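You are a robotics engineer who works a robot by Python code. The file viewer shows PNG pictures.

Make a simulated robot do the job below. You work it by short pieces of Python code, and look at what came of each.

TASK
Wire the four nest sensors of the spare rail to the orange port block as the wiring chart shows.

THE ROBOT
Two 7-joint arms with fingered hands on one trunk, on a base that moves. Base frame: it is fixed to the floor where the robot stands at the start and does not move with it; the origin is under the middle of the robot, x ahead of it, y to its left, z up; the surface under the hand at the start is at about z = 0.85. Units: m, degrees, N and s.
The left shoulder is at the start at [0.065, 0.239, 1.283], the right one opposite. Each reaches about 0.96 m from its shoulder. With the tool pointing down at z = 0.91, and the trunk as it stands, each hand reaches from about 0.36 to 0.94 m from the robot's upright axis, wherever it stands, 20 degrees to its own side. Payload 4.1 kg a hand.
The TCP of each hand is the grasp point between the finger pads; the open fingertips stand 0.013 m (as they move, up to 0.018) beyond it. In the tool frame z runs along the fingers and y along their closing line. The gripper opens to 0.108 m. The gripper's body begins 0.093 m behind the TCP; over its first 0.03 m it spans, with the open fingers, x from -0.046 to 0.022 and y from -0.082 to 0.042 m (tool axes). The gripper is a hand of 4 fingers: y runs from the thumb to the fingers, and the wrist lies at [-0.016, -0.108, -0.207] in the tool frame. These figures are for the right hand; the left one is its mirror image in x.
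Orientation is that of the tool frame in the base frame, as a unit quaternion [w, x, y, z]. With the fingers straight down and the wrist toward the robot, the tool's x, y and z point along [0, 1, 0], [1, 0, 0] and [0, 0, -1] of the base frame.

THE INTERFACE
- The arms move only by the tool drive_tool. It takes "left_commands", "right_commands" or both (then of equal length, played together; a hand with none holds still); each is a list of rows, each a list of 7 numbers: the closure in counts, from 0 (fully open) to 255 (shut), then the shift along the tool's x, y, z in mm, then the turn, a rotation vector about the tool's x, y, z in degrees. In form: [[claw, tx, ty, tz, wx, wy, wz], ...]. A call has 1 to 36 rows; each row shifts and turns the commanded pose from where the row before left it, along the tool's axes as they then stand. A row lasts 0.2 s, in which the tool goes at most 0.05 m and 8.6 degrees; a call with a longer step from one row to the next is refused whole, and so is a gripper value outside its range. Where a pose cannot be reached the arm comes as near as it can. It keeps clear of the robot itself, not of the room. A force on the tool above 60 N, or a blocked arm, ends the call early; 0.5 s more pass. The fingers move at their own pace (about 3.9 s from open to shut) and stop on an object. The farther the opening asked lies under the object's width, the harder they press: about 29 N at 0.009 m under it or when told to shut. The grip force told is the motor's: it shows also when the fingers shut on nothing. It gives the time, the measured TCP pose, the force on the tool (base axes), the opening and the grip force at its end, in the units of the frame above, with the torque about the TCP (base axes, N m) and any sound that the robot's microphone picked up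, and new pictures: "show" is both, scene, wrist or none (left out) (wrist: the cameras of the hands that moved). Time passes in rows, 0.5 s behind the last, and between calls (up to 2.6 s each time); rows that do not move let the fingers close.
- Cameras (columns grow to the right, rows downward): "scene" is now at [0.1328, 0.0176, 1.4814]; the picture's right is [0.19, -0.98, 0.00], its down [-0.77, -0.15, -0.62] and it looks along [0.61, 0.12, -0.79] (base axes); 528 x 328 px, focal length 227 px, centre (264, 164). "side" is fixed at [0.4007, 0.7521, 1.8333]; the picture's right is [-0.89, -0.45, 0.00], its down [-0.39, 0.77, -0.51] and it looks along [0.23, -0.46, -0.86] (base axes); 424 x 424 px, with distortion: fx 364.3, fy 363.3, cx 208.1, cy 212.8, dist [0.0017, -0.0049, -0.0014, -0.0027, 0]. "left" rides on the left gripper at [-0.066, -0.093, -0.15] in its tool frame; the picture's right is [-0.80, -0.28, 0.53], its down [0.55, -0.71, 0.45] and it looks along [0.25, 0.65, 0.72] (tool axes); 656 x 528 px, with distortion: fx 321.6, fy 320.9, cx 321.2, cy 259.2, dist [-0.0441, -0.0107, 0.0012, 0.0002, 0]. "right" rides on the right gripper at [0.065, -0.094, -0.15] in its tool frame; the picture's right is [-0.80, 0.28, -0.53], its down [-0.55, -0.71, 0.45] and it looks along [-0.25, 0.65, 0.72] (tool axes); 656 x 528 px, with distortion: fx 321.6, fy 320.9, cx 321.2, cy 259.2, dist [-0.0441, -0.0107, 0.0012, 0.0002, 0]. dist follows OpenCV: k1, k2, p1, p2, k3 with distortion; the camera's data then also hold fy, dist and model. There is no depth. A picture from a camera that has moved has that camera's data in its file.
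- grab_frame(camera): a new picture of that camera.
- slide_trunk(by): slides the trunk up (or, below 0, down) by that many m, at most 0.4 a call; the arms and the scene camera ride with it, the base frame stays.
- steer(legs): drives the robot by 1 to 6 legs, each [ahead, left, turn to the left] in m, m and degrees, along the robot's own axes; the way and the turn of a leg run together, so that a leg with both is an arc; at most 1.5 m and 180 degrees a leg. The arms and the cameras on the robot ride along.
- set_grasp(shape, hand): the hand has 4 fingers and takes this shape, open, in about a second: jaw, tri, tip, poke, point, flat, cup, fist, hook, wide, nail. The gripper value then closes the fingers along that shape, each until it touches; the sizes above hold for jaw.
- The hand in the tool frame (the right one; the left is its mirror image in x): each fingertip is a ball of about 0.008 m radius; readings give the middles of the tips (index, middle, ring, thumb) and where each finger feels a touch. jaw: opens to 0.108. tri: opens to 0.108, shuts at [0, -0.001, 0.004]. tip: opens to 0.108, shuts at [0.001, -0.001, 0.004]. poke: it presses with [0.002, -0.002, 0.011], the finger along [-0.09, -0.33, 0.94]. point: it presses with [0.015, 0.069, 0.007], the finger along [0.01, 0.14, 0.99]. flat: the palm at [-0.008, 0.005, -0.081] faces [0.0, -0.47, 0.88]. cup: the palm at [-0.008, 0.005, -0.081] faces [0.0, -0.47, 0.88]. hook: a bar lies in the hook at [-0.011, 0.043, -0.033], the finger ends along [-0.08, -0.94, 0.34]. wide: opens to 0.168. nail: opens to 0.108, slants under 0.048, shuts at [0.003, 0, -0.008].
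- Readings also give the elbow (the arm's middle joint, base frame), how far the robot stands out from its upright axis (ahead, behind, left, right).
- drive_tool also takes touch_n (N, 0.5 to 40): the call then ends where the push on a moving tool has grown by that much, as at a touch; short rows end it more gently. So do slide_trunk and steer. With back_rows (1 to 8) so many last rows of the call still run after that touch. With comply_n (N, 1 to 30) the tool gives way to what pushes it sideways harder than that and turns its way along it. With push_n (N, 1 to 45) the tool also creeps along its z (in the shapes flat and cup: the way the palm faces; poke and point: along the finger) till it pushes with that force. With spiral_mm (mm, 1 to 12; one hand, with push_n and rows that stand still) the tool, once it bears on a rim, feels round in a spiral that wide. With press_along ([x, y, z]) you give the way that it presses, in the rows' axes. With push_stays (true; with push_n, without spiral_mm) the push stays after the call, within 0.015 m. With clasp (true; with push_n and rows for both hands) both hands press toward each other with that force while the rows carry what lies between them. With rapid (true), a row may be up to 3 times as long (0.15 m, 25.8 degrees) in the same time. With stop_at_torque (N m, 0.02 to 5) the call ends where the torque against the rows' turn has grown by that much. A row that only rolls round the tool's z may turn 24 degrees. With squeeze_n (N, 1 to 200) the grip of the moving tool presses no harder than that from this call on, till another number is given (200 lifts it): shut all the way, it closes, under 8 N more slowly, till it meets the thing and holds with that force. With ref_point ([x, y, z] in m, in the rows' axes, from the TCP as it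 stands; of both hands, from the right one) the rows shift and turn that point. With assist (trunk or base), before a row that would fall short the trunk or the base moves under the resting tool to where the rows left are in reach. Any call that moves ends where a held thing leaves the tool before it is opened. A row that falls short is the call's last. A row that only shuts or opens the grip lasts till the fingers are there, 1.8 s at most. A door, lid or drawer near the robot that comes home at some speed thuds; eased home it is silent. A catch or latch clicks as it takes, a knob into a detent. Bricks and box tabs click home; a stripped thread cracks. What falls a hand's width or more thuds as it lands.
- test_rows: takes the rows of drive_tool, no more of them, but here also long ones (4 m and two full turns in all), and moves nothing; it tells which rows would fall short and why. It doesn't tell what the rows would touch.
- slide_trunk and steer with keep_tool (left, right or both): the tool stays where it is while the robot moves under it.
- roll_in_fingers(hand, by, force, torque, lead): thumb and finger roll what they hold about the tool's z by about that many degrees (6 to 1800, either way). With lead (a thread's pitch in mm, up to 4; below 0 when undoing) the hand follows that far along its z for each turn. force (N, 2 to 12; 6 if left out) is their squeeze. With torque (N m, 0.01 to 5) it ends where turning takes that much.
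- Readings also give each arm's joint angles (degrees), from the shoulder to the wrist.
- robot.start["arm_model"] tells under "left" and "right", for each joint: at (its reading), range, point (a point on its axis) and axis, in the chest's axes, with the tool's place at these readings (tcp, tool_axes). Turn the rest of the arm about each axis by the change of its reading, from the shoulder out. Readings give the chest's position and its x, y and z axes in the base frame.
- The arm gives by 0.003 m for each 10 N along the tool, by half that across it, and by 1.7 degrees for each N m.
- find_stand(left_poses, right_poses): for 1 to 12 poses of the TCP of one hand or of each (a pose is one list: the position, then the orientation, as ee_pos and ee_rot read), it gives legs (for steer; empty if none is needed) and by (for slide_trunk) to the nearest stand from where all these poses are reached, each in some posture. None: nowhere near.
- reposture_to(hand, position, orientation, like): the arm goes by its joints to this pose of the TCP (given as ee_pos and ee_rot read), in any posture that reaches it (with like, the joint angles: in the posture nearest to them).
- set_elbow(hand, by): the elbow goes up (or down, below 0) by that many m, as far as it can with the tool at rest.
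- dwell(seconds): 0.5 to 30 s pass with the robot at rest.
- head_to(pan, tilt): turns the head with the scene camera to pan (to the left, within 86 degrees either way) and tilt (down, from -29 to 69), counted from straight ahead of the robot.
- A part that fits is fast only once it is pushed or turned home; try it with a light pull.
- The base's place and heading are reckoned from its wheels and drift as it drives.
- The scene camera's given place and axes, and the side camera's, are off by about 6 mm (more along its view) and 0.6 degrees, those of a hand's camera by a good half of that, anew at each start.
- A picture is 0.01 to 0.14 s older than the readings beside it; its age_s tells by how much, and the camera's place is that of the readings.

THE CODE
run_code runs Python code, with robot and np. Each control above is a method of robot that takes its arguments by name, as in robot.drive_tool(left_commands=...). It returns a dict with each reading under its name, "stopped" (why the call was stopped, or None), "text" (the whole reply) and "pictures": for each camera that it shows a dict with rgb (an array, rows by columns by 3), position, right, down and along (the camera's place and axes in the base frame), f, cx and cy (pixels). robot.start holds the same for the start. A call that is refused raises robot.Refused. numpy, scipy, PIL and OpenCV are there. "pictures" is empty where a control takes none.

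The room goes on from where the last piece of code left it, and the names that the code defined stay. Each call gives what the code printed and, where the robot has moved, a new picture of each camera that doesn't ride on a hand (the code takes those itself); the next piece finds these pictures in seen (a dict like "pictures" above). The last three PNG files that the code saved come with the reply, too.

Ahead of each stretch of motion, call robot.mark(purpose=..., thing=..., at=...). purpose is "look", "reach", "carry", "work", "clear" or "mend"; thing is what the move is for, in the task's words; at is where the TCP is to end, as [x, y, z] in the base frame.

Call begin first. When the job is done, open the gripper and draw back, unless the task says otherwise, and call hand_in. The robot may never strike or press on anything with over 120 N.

Request:
begin()

```text
The code runs in /workdir/runs/start0.
t: 0.0
left_ee_pos: [0.4378, 0.5135, 1.278]
left_ee_rot: [0.0, 0.708, 0.707, 0.0]
left_force: [-0.6, 0.7, 0.2]
left_wrist_torque: [0.01, -0.03, -0.02]
left_width: 0.1077
left_grip_force: 0.1
left_shape: jaw
left_fingertips: [[-0.0085, 0.0606, 0.0044], [0.0106, 0.0622, 0.0043], [0.0278, 0.0621, 0.0004], [0.007, -0.0607, 0.0021]]
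left_joint angles: [-14.4, 87.9, 50.8, 127.1, 91.2, -89.1, 32.4]
left_elbow: [0.0566, 0.623, 1.291]
right_ee_pos: [0.6761, -0.0053, 1.2704]
right_ee_rot: [0.0, 0.707, 0.707, -0.001]
right_force: [-0.4, 0.0, 0.3]
right_wrist_torque: [0.0, -0.03, -0.03]
right_width: 0.1079
right_grip_force: 0.1
right_shape: jaw
right_fingertips: [[0.009, 0.0611, 0.0042], [-0.0107, 0.0623, 0.0038], [-0.0279, 0.0622, 0.0001], [-0.0067, -0.0606, 0.0022]]
right_joint angles: [96.5, 38.7, -57.4, 81.3, -113.7, 92.3, -120.8]
right_elbow: [0.4508, -0.3267, 1.3986]
trunk travel left (down, up): [-0.789, 0.151]
robot x, y, heading: [-0.0031, 0.0029, 0.0]
stands out: [0.758, 0.289, 0.696, 0.401]
chest position: [0.003, 0.0019, 1.2823]
chest axes: [[1.0, 0.0, -0.0034], [0.0, 1.0, -0.0019], [0.0034, 0.0019, 1.0]]
head pan, tilt: [10.8, 51.6]
at 0 s; pictures: scene, side
```

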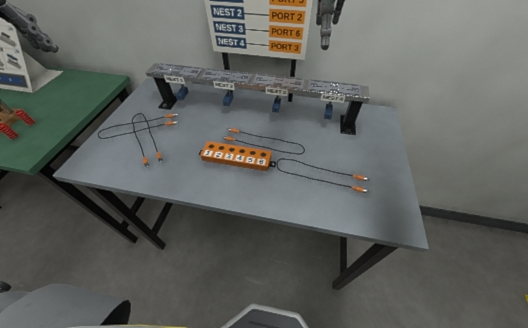

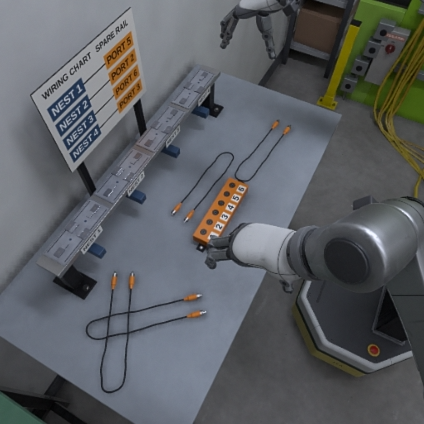

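```python
from PIL import Image
import cv2, os, json
print(robot.start.keys())
print(robot.start['arm_model'])
P={}
for c in ['scene','side','left','right']:
    r=robot.grab_frame(camera=c)
    p=r['pictures'][c]; P[c]=p
    print(c,{k:(v if k!='rgb' else v.shape) for k,v in p.items()})
def save(p,name,box=None,s=2):
    im=Image.fromarray(np.asarray(p['rgb']).astype(np.uint8))
    if box: im=im.crop(box)
    im=im.resize((int(im.width*s),int(im.height*s)),Image.LANCZOS); im.save(name)
save(P['scene'],'a.png',s=3); save(P['side'],'b.png',s=3); save(P['right'],'c.png',s=2)
save(P['left'],'d.png',s=2);save(P['scene'],'a.png',s=3); save(P['side'],'b.png',s=3); save(P['right'],'c.png',s=2)
```

```text
dict_keys(['stopped', 'text', 't', 'left_ee_pos', 'left_ee_rot', 'left_force', 'left_wrist_torque', 'left_width', 'left_grip_force', 'left_shape', 'left_fingertips', 'left_joint angles', 'left_elbow', 'right_ee_pos', 'right_ee_rot', 'right_force', 'right_wrist_torque', 'right_width', 'right_grip_force', 'right_shape', 'right_fingertips', 'right_joint angles', 'right_elbow', 'trunk travel left (down, up)', 'robot x, y, heading', 'stands out', 'chest position', 'chest axes', 'head pan, tilt', 'pictures', 'arm_model'])
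{'left': {'at': [-14.38, 87.89, 50.82, 127.14, 91.24, -89.12, 32.43], 'range': [[-66.0, 170.0], [-23.0, 147.0], [-147.0, 147.0], [2.0, 144.0], [-164.0, 164.0], [-115.0, 115.0], [-172.0, 172.0]], 'point': [[0.0656, 0.1633, 0.0008], [0.0602, 0.2367, 0.0016], [0.0508, 0.3511, -0.0013], [0.0538, 0.6207, 0.011], [0.1387, 0.5905, 0.0745], [0.3192, 0.5249, 0.2077], [0.3525, 0.525, 0.164]], 'axis': [[0.001, -0.9548, -0.2973], [0.9695, 0.0738, -0.2338], [0.082, -0.9963, 0.0254], [0.6055, 0.0296, -0.7953], [-0.6805, 0.5373, -0.4982], [-0.4255, -0.8433, -0.3281], [-0.6068, -0.0031, 0.7948]], 'slides': [False, False, False, False, False, False, False], 'tcp': [0.4287, 0.5094, 0.0014], 'tool_axes': [[-0.0008, 1.0, 0.0032], [1.0, 0.0008, 0.0063], [0.0063, 0.0032, -1.0]]}, 'right': {'at': [96.45, 38.74, -57.37, 81.31, -113.74, 92.31, -120.79], 'range': [[-66.0, 170.0], [-23.0, 147.0], [-147.0, 147.0], [2.0, 144.0], [-164.0, 164.0], [-115.0, 115.0], [-172.0, 172.0]], 'point': [[0.0656, -0.168, 0.0002], [0.0871, -0.2345, 0.0233], [0.1932, -0.2713, 0.0475], [0.4485, -0.3283, 0.114], [0.5165, -0.2521, 0.1555], [0.5578, -0.0261, 0.1989], [0.5912, -0.026, 0.1552]], 'axis': [[-0.001, -0.9559, 0.2937], [0.1157, -0.2919, -0.9494], [0.9235, -0.3204, 0.211], [-0.2946, -0.2401, 0.925], [0.3824, 0.8574, 0.3444], [-0.683, 0.5134, -0.5196], [0.6064, 0.002, -0.7952]], 'slides': [False, False, False, False, False, False, False], 'tcp': [0.6672, -0.0094, -0.0073], 'tool_axes': [[0.0001, 1.0, 0.0026], [1.0, -0.0001, 0.0058], [0.0058, 0.0026, -1.0]]}}
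scene {'position': array([0.1328, 0.0176, 1.4814]), 'right': array([ 0.1878, -0.9822,  0.0012]), 'down': array([-0.7721, -0.1484, -0.618 ]), 'along': array([ 0.6072,  0.1152, -0.7862]), 'f': 226.7, 'cx': 264.0, 'cy': 164.0, 'age_s': 0.047, 'rgb': (328, 528, 3)}
side {'position': array([0.4007, 0.7521, 1.8333]), 'right': array([-0.892, -0.452,  0.   ]), 'down': array([-0.3879,  0.7655, -0.5133]), 'along': array([ 0.232 , -0.4579, -0.8582]), 'f': 364.3, 'cx': 208.1, 'cy': 212.8, 'fy': 363.3, 'dist': array([ 0.0017, -0.0049, -0.0014, -0.0027,  0.    ]), 'model': 'radial', 'age_s': 0.024, 'rgb': (424, 424, 3)}
left {'position': array([0.3431, 0.4493, 1.4293]), 'right': array([-0.2835, -0.7984, -0.5313]), 'down': array([-0.7063,  0.5486, -0.4475]), 'along': array([ 0.6487,  0.2484, -0.7194]), 'f': 321.6, 'cx': 321.2, 'cy': 259.2, 'fy': 320.9, 'dist': array([-0.0441, -0.0107,  0.0012,  0.0002,  0.    ]), 'model': 'radial', 'age_s': 0.051, 'rgb': (528, 656, 3)}
right {'position': array([0.5825, 0.0607, 1.4216]), 'right': array([ 0.283 , -0.798 ,  0.5319]), 'down': array([-0.7063, -0.5487, -0.4473]), 'along': array([ 0.6489, -0.249 , -0.719 ]), 'f': 321.6, 'cx': 321.2, 'cy': 259.2, 'fy': 320.9, 'dist': array([-0.0441, -0.0107,  0.0012,  0.0002,  0.    ]), 'model': 'radial', 'age_s': 0.033, 'rgb': (528, 656, 3)}
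at 0 s; pictures: a.png, b.png, c.png
```

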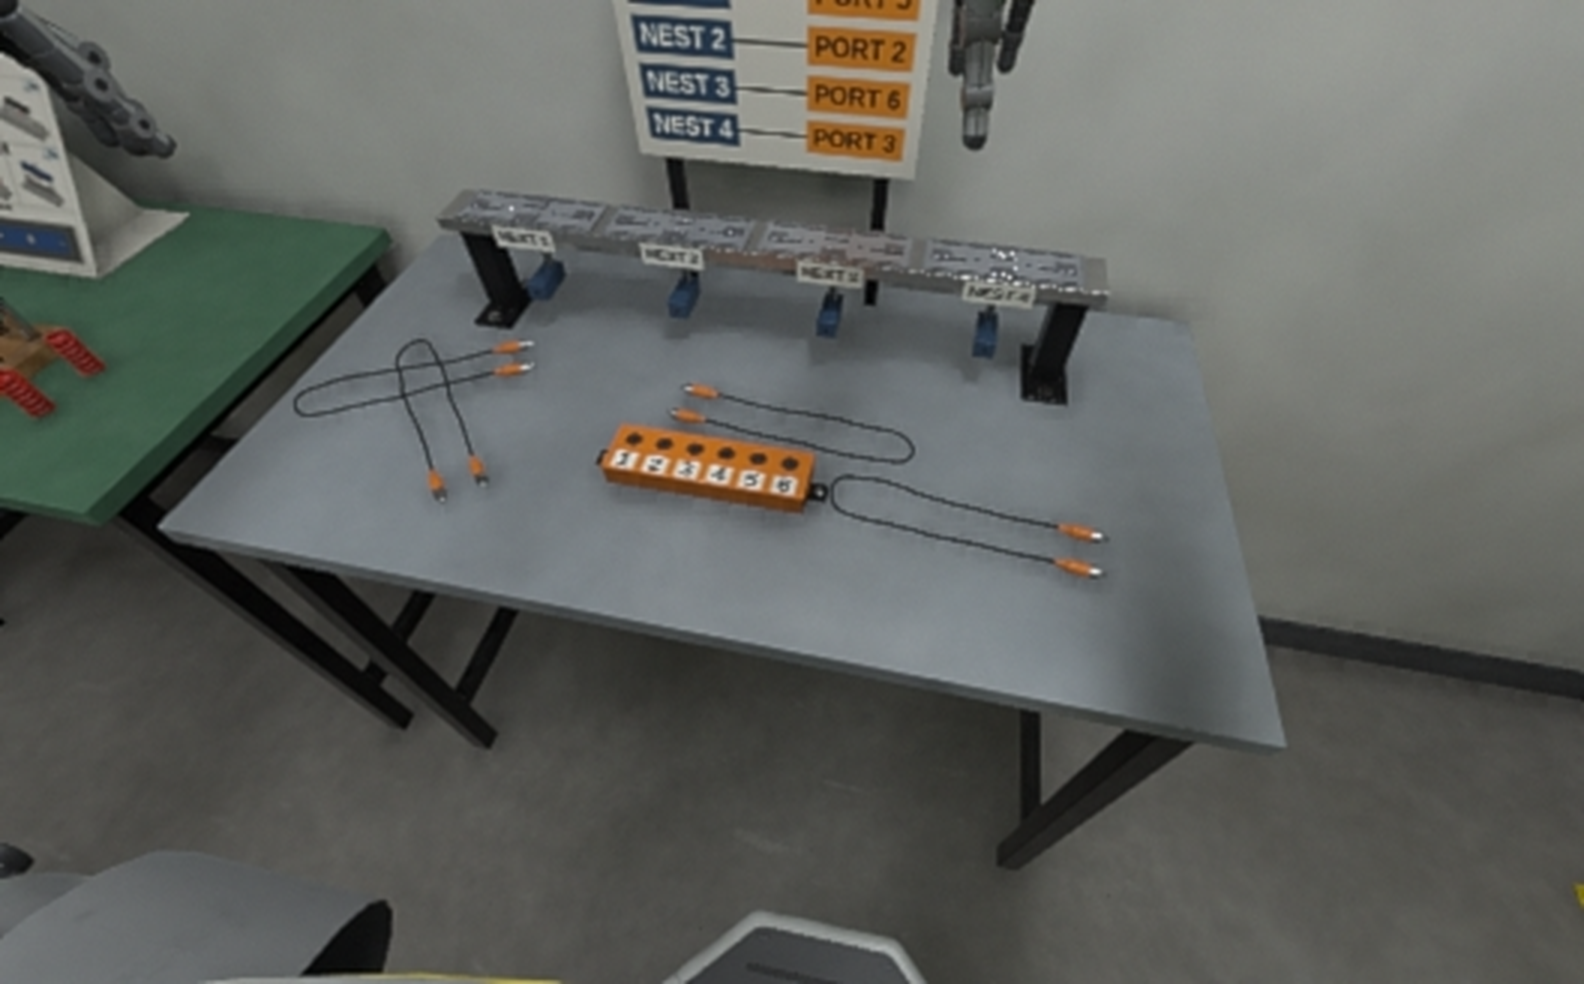

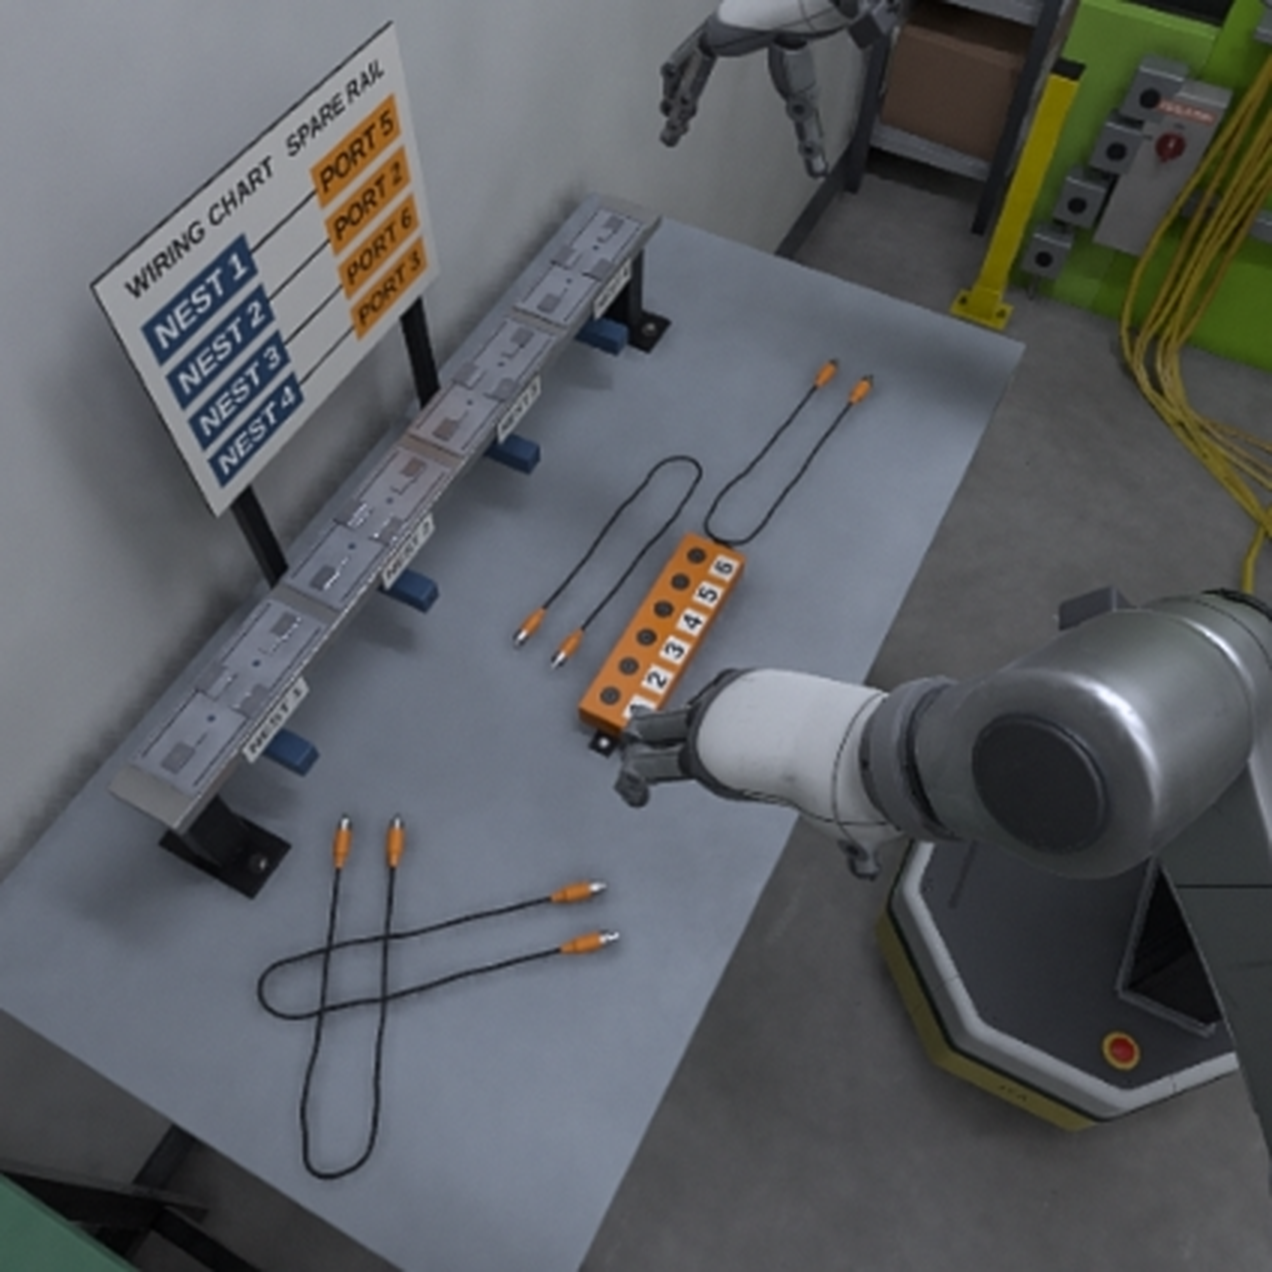

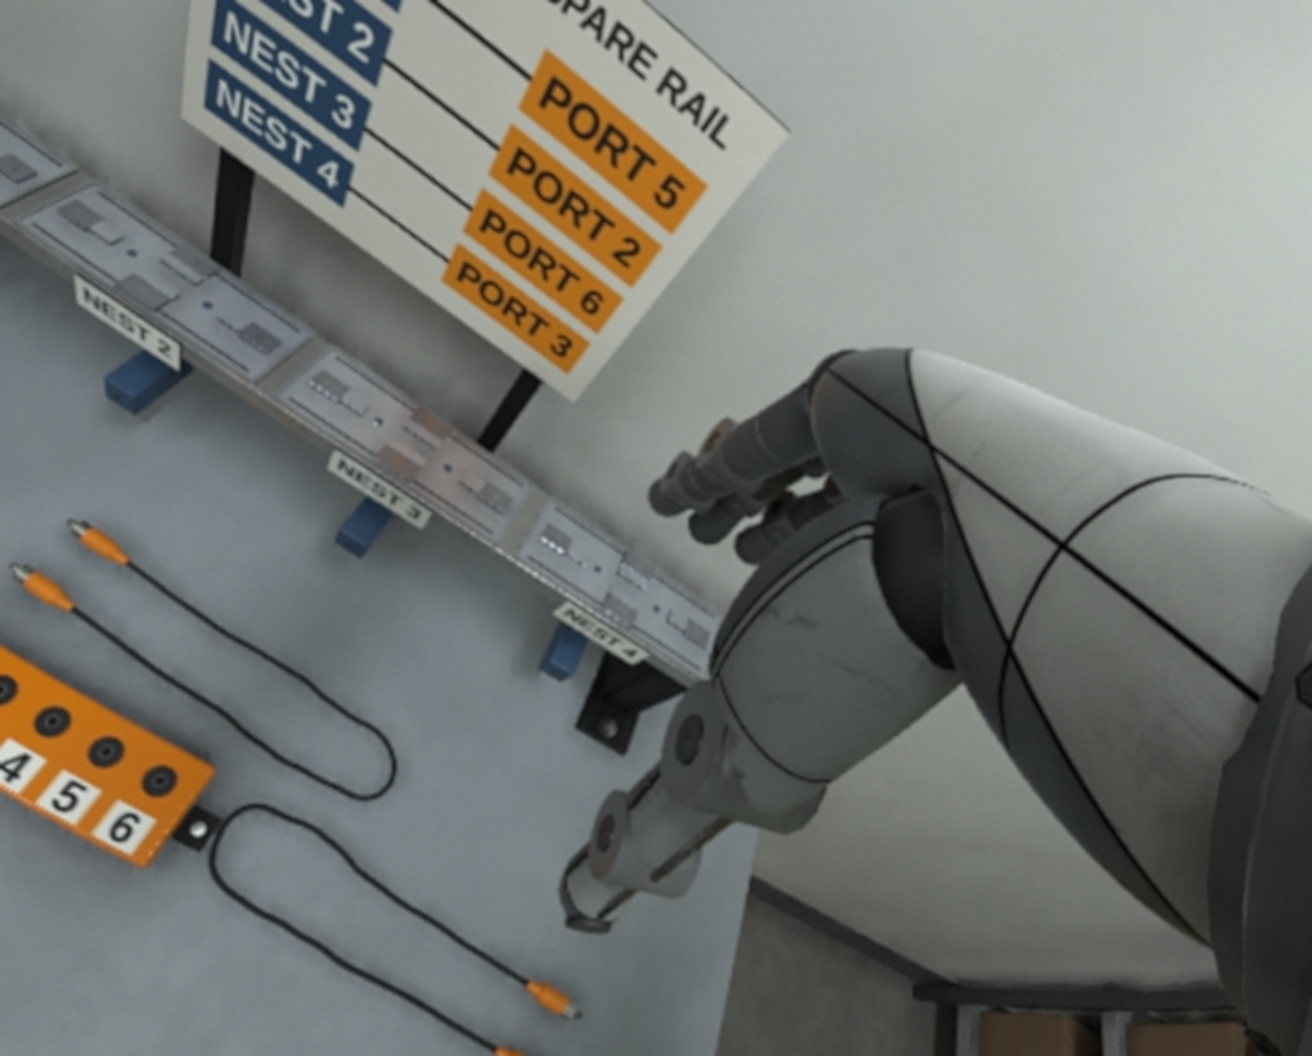

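```python
save(P['left'],'a.png',s=2); save(P['right'],'b.png',box=(0,150,220,450),s=5); save(P['scene'],'c.png',box=(140,55,380,200),s=6)
```

```text
at 0 s; pictures: a.png, b.png, c.png
```

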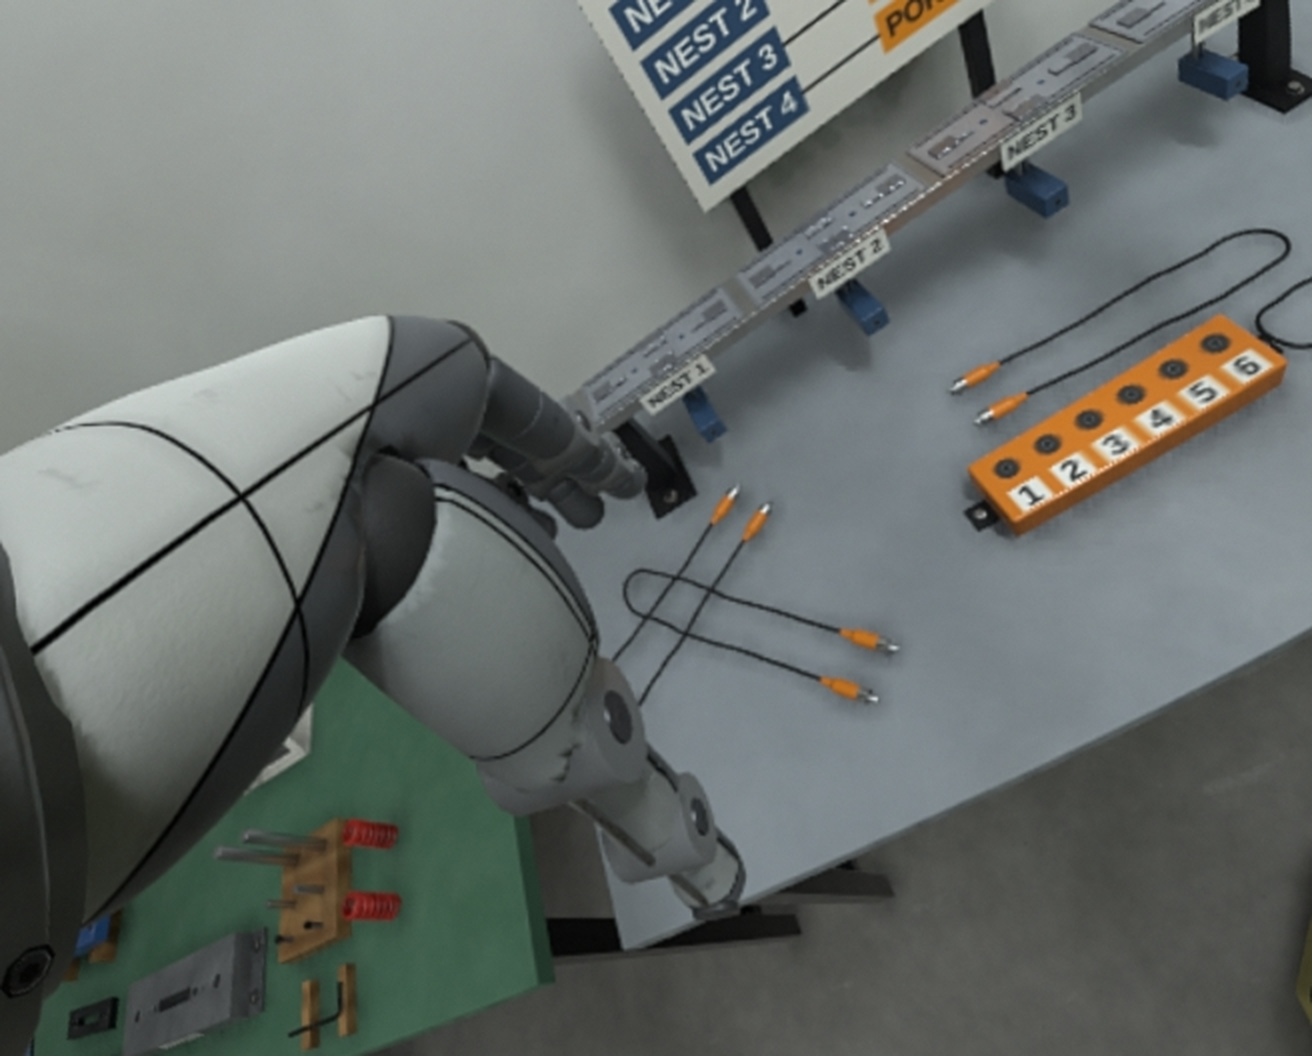

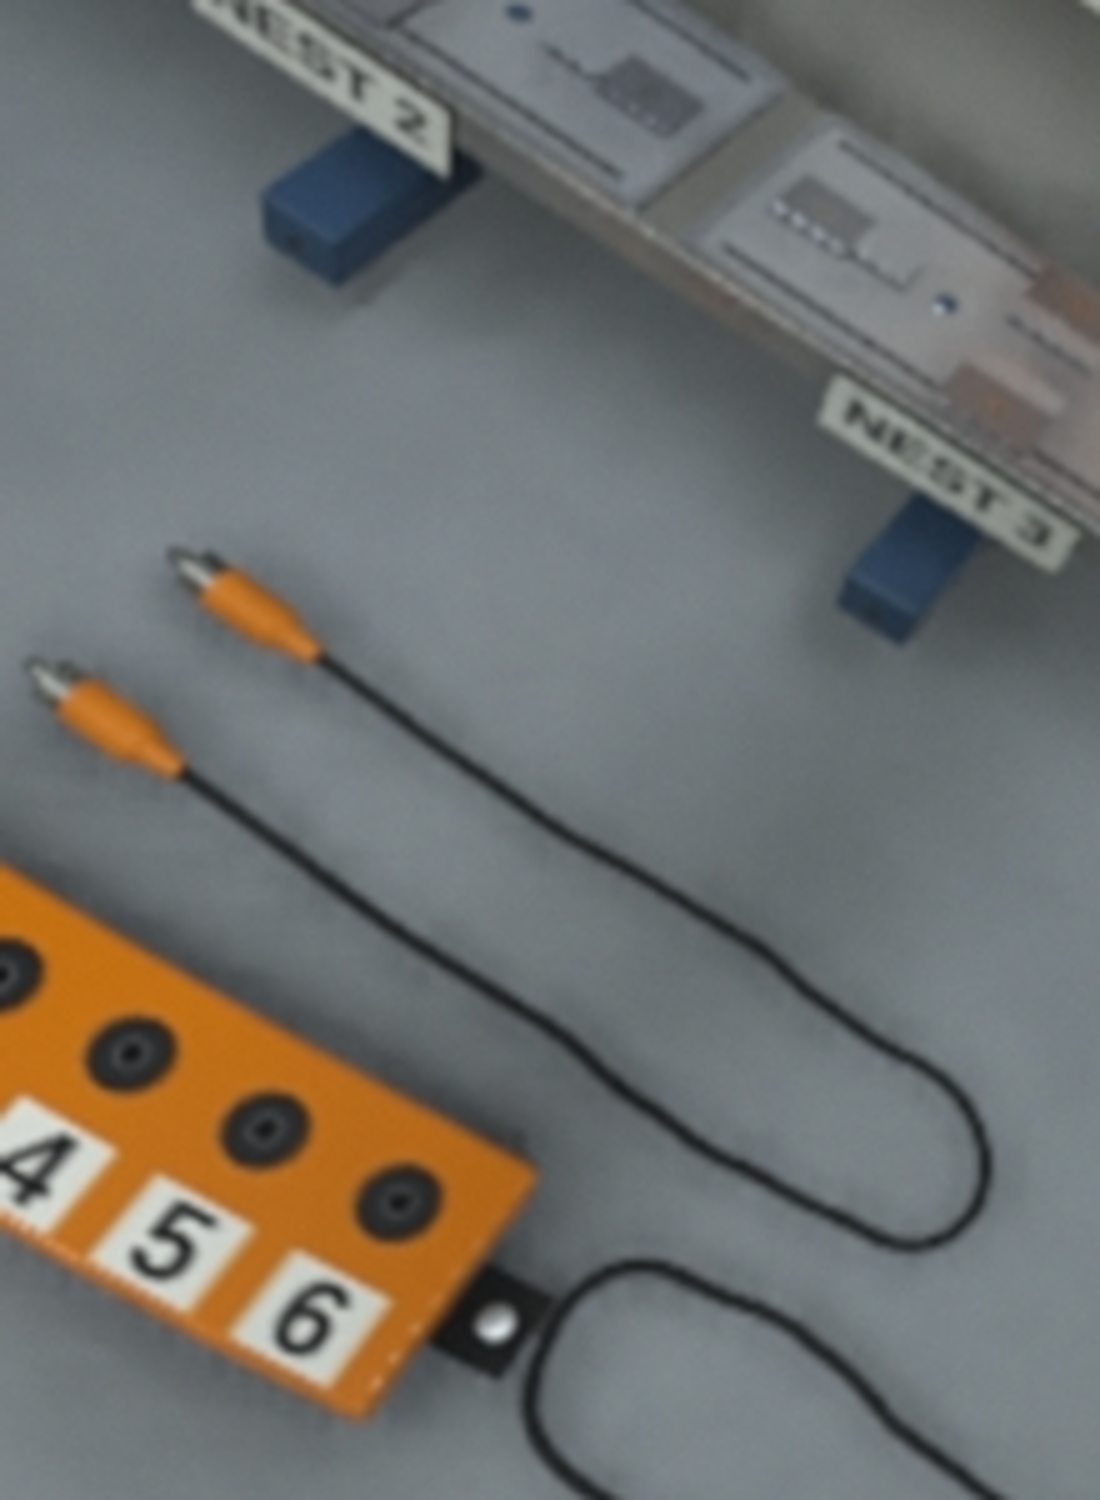

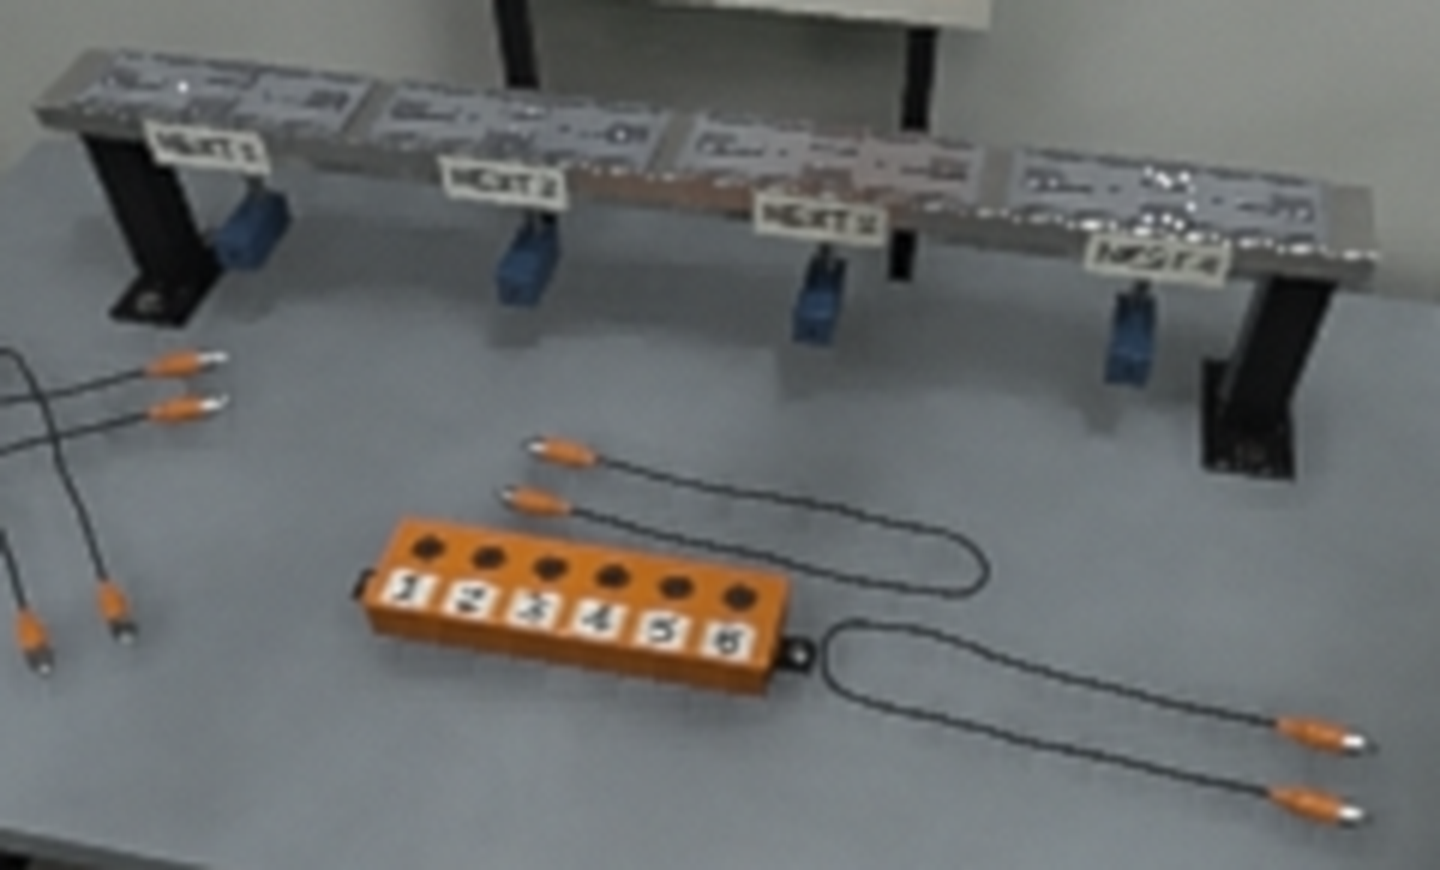

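```python
from scipy.spatial.transform import Rotation as Rot
from scipy.optimize import least_squares
def grab(c,n=1):
    acc=None
    for i in range(n):
        p=robot.grab_frame(camera=c)['pictures'][c]
        a=np.asarray(p['rgb']).astype(float)
        acc=a if acc is None else acc+a
    p=dict(p); p['rgb']=acc/n
    return p
def Kd(p):
    K=np.array([[p['f'],0,p['cx']],[0,p.get('fy',p['f']),p['cy']],[0,0,1.]])
    return K,np.array(p.get('dist',np.zeros(5)),float)
def Rc(p):
    M=np.array([p['right'],p['down'],p['along']],float)
    u,s,vt=np.linalg.svd(M); return u@vt
def ray(p,uv):
    K,d=Kd(p)
    n=cv2.undistortPoints(np.array([[uv]],float),K,d)[0,0]
    v=Rc(p).T@np.array([n[0],n[1],1]); return np.array(p['position'],float),v/np.linalg.norm(v)
def proj(p,X):
    K,d=Kd(p); X=np.atleast_2d(np.array(X,float))
    Y=(X-p['position'])@Rc(p).T
    uv,_=cv2.projectPoints(Y.reshape(-1,1,3),np.zeros(3),np.zeros(3),K,d)
    return uv.reshape(-1,2).squeeze()
def onz(p,uv,z):
    o,v=ray(p,uv); return o+v*(z-o[2])/v[2]
def tri(obs):
    A=np.zeros((3,3));b=np.zeros(3)
    for p,uv in obs:
        o,v=ray(p,uv);M=np.eye(3)-np.outer(v,v);A+=M;b+=M@o
    X=np.linalg.solve(A,b)
    return X,[np.round(proj(p,X)-uv,1) for p,uv in obs]
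from PIL import ImageDraw
def crop(p,name,box,s,marks=(),gain=1,grid=10):
    a=np.clip(np.asarray(p['rgb'])*gain,0,255).astype(np.uint8)
    im=Image.fromarray(a).crop(box); im=im.resize((im.width*s,im.height*s),Image.BICUBIC)
    d=ImageDraw.Draw(im)
    if grid:
        for u in range(-(-box[0]//grid)*grid,box[2],grid):
            x=(u-box[0]+.5)*s; d.line([x,0,x,8],fill=(255,255,0)); d.text((x+2,8),str(u),fill=(255,255,0))
        for v in range(-(-box[1]//grid)*grid,box[3],grid):
            y=(v-box[1]+.5)*s; d.line([0,y,8,y],fill=(255,255,0)); d.text((10,y-4),str(v),fill=(255,255,0))
    for m in marks:
        x=(m[0]-box[0]+.5)*s;y=(m[1]-box[1]+.5)*s
        d.line([x-4,y,x+4,y],fill=(0,255,0)); d.line([x,y-4,x,y+4],fill=(0,255,0))
    if name: im.save(name)
    return im
import time
t0=time.time()
P0={c:grab(c,8) for c in ['scene','side','left','right']}
print(time.time()-t0)
crop(P0['left'],'a.png',(330,180,530,370),6)
crop(P0['left'],'b.png',(400,10,650,180),6,gain=1.6)
crop(P0['side'],'c.png',(70,260,220,400),8)
print(robot.grab_frame(camera='side')['text'])
```

```text
13.565562009811401
taken
at 0 s; pictures: a.png, b.png, c.png
```

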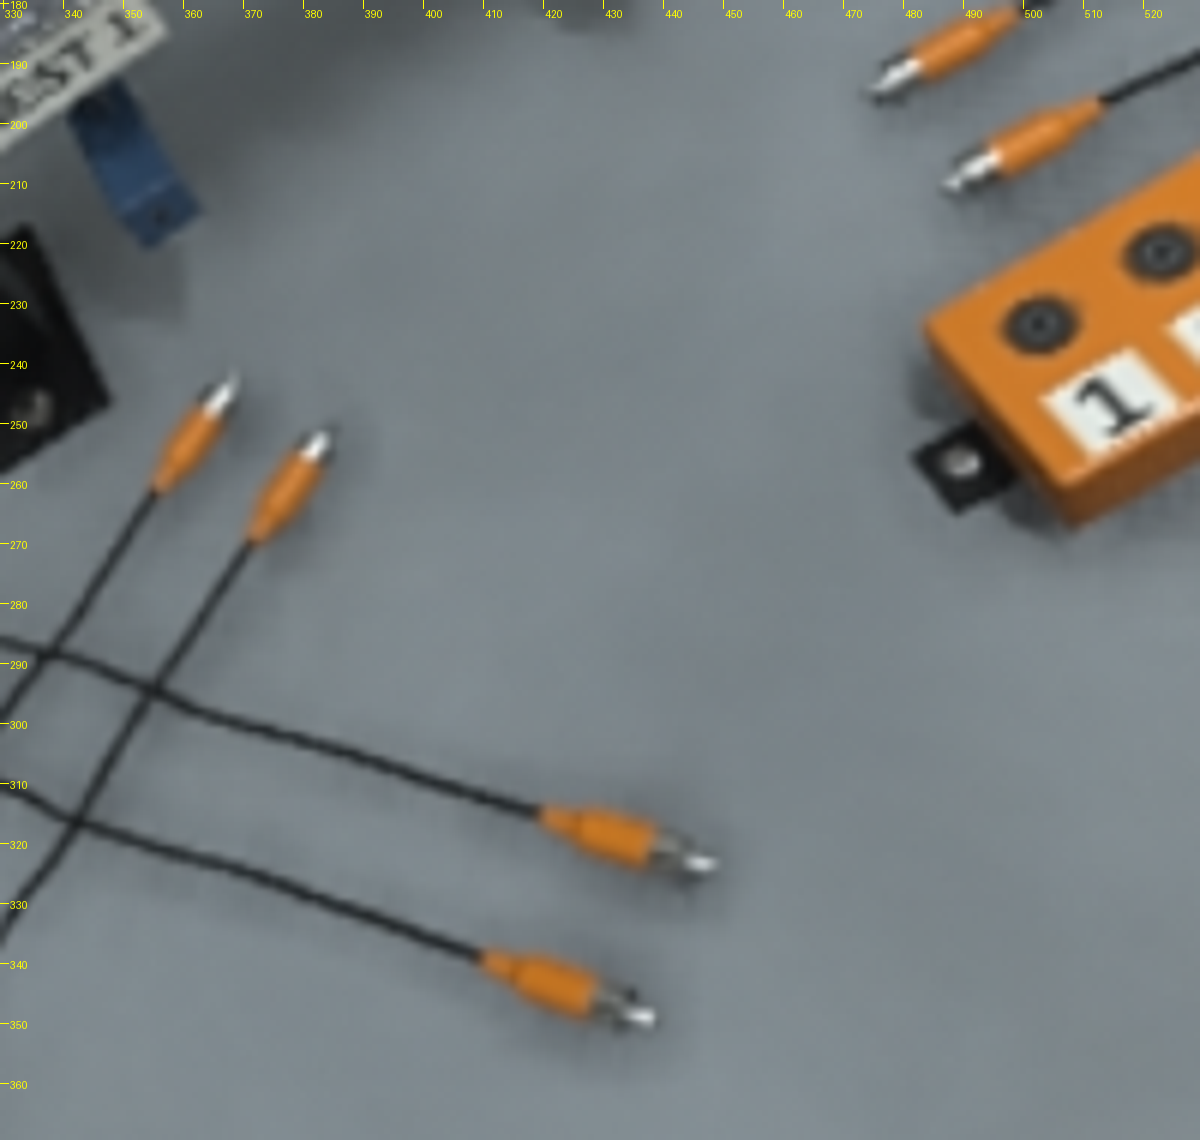

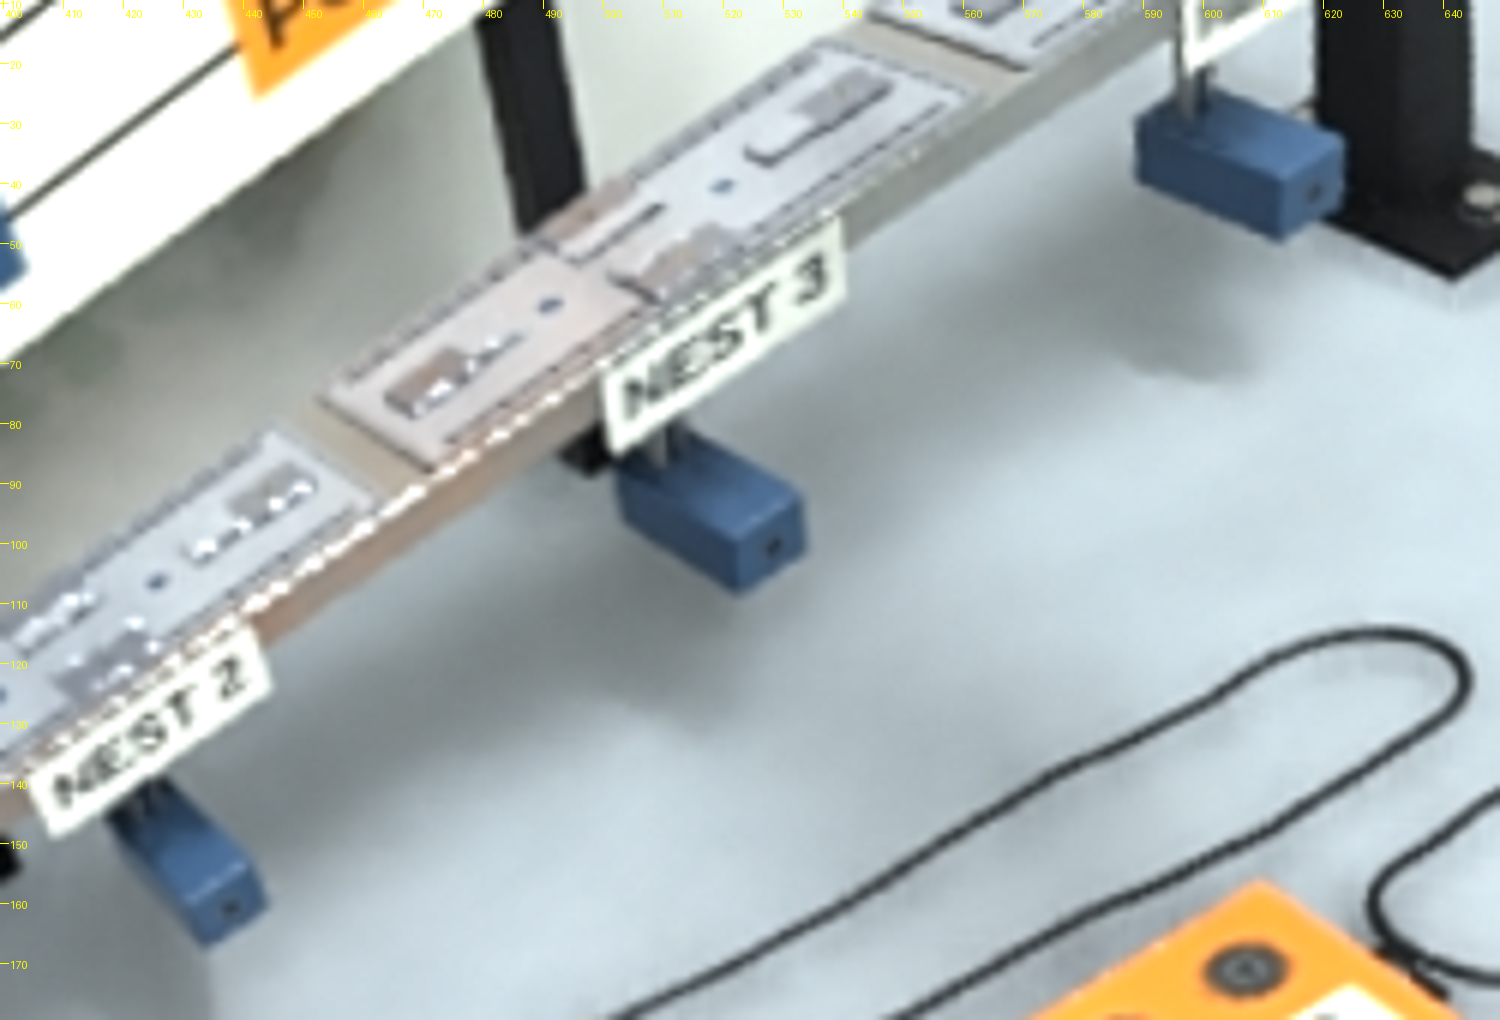

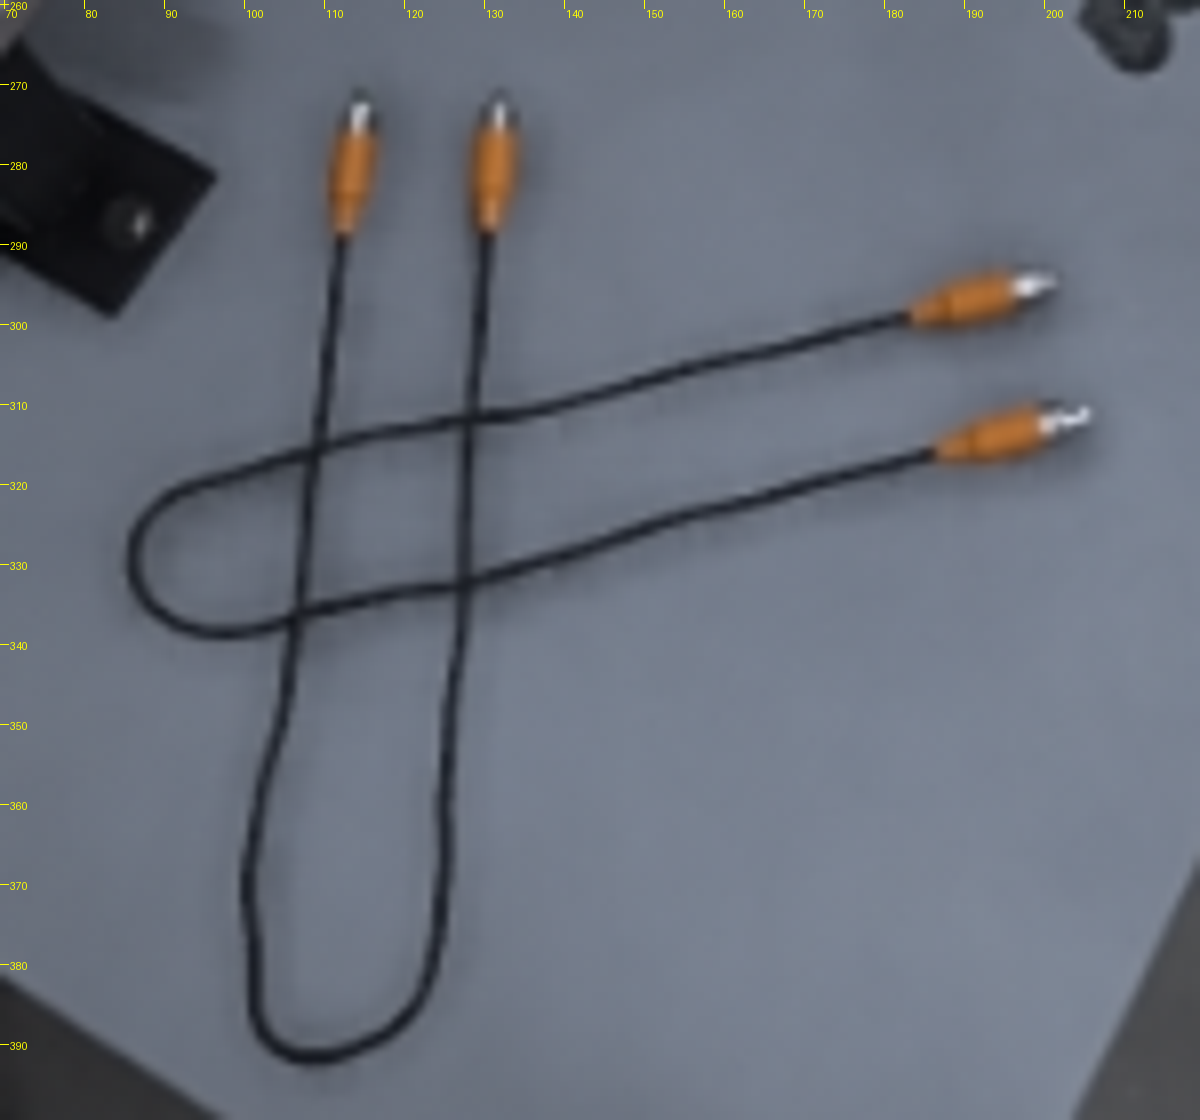

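```python
from scipy import ndimage as ndi
def orange(p):
    a=np.asarray(p['rgb'],float); return (a[...,0]-a[...,2])
def blobs(p,thr=45,mn=8):
    o=orange(p); lab,n=ndi.label(o>thr); out=[]
    for i in range(1,n+1):
        m=lab==i
        if m.sum()<mn: continue
        yy,xx=np.nonzero(m); w=np.ones(len(yy))
        out.append((round(xx.mean(),2),round(yy.mean(),2),int(m.sum())))
    return out
def portc(p,uv,r):
    o=orange(p); u,v=uv
    for it in range(4):
        yy,xx=np.mgrid[0:o.shape[0],0:o.shape[1]]
        m=(xx-u)**2+(yy-v)**2<=r*r
        hi=np.percentile(o[m],90); 
        w=np.clip((0.8*hi-o)/(0.6*hi),0,1)*m*(np.asarray(p['rgb'])[...,2]<100)
        u=(w*xx).sum()/w.sum(); v=(w*yy).sum()/w.sum()
    return np.array([u,v])
for c in P0: print(c,[b for b in blobs(P0[c]) if b[2]<600])
ports0={'scene':[(211,146),(221,147.5),(231.5,149),(241.6,150.6),(252.4,152.5),(263,154)],
'side':[(203,231.5),(209,221.6),(215,212),(221,202.5),(226.5,193.5),(232,184.7)],
'left':[(502.7,233.5),(523,221.5),(544,209),(565,197),(586,184),(607,171)],
'right':[None,None,None,(25.8,360.4),(52.6,375.6),(79.3,390)]}
rr={'scene':4.2,'side':5,'left':9,'right':12}
for c in ports0:
    ports0[c]=[None if q is None else portc(P0[c],q,rr[c]) for q in ports0[c]]
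    print(c,ports0[c])
for i in range(6):
    print(i+1,tri([(P0[c],ports0[c][i]) for c in ports0 if ports0[c][i] is not None]))
crop(P0['right'],'a.png',(40,165,300,350),6,gain=2)
crop(P0['scene'],'b.png',(170,75,345,125),9,gain=2)
```

```text
scene [(np.float64(288.52), np.float64(2.7), 240), (np.float64(286.63), np.float64(15.79), 502), (np.float64(285.71), np.float64(31.92), 440), (np.float64(284.51), np.float64(46.3), 386), (np.float64(22.02), np.float64(116.16), 161), (np.float64(5.84), np.float64(126.29), 210), (np.float64(169.13), np.float64(115.43), 23), (np.float64(169.65), np.float64(122.69), 26), (np.float64(233.92), np.float64(130.0), 26), (np.float64(229.37), np.float64(138.52), 27), (np.float64(158.42), np.float64(155.11), 19), (np.float64(144.71), np.float64(159.9), 21), (np.float64(358.59), np.float64(176.78), 41), (np.float64(357.82), np.float64(188.4), 45), (np.float64(526.18), np.float64(297.47), 17), (np.float64(171.94), np.float64(326.69), 32)]
side [(np.float64(411.82), np.float64(7.41), 68), (np.float64(411.35), np.float64(42.56), 286), (np.float64(118.13), np.float64(50.31), 478), (np.float64(122.04), np.float64(66.6), 423), (np.float64(125.81), np.float64(81.84), 366), (np.float64(129.09), np.float64(95.66), 322), (np.float64(274.64), np.float64(124.24), 25), (np.float64(286.41), np.float64(129.79), 29), (np.float64(177.33), np.float64(206.85), 33), (np.float64(189.88), np.float64(214.09), 34), (np.float64(113.43), np.float64(281.64), 53), (np.float64(131.14), np.float64(281.27), 56), (np.float64(190.65), np.float64(297.02), 54), (np.float64(193.71), np.float64(314.34), 59), (np.float64(373.14), np.float64(349.86), 95)]
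left [(np.float64(489.89), np.float64(186.42), 119), (np.float64(503.17), np.float64(202.06), 133), (np.float64(360.72), np.float64(254.13), 86), (np.float64(376.85), np.float64(262.15), 98), (np.float64(430.15), np.float64(318.46), 129), (np.float64(420.2), np.float64(343.01), 137), (np.float64(171.12), np.float64(486.88), 16), (np.float64(153.14), np.float64(501.62), 64), (np.float64(171.55), np.float64(511.24), 38), (np.float64(152.94), np.float64(519.35), 17)]
right [(np.float64(51.29), np.float64(272.6), 229), (np.float64(23.28), np.float64(295.17), 265), (np.float64(273.76), np.float64(498.02), 205), (np.float64(253.15), np.float64(525.83), 46)]
scene [array([210.90627192, 145.9582433 ]), array([220.98896277, 147.61143511]), array([231.1587065 , 149.60999943]), array([241.74572652, 150.63936372]), array([252.17882427, 152.68154235]), array([262.80266456, 154.58000264])]
side [array([202.9314748 , 231.47127302]), array([209.03724017, 221.57179227]), array([214.88895141, 211.97989434]), array([220.72200602, 202.51554572]), array([226.26842121, 193.47768795]), array([231.62073392, 184.70869873])]
left [array([503.01623751, 233.80751458]), array([523.38141261, 221.78676821]), array([544.10771086, 209.43951263]), array([565.12326552, 196.88664995]), array([586.2518848 , 184.13741705]), array([607.20455886, 171.32622696])]
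right [None, None, None, array([ 25.77644411, 360.48954743]), array([ 52.60180971, 375.67117595]), array([ 79.26516722, 390.19595895])]
1 (array([0.64287661, 0.30841136, 0.8809341 ]), [array([ 0.1, -0.3]), array([-0.1, -0. ]), array([0.3, 0.7])])
2 (array([0.64183853, 0.27026228, 0.881137  ]), [array([ 0.1, -0.3]), array([-0., -0.]), array([0.3, 0.6])])
3 (array([0.64088426, 0.23198144, 0.88049935]), [array([ 0.2, -0.4]), array([0. , 0.1]), array([0.3, 0.9])])
4 (array([0.63797142, 0.19449378, 0.88434047]), [array([-0.4, -0.1]), array([0.5, 0. ]), array([0.7, 0.5]), array([ 1.8, -1.5])])
5 (array([0.63697338, 0.15640697, 0.88385005]), [array([-0.3, -0.3]), array([0.5, 0.1]), array([0.7, 0.6]), array([ 1.8, -1.3])])
6 (array([0.63611819, 0.11833352, 0.8835151 ]), [array([-0.3, -0.4]), array([0.5, 0.2]), array([0.7, 0.6]), array([ 1.8, -1.2])])
at 0 s; pictures: a.png, b.png
```

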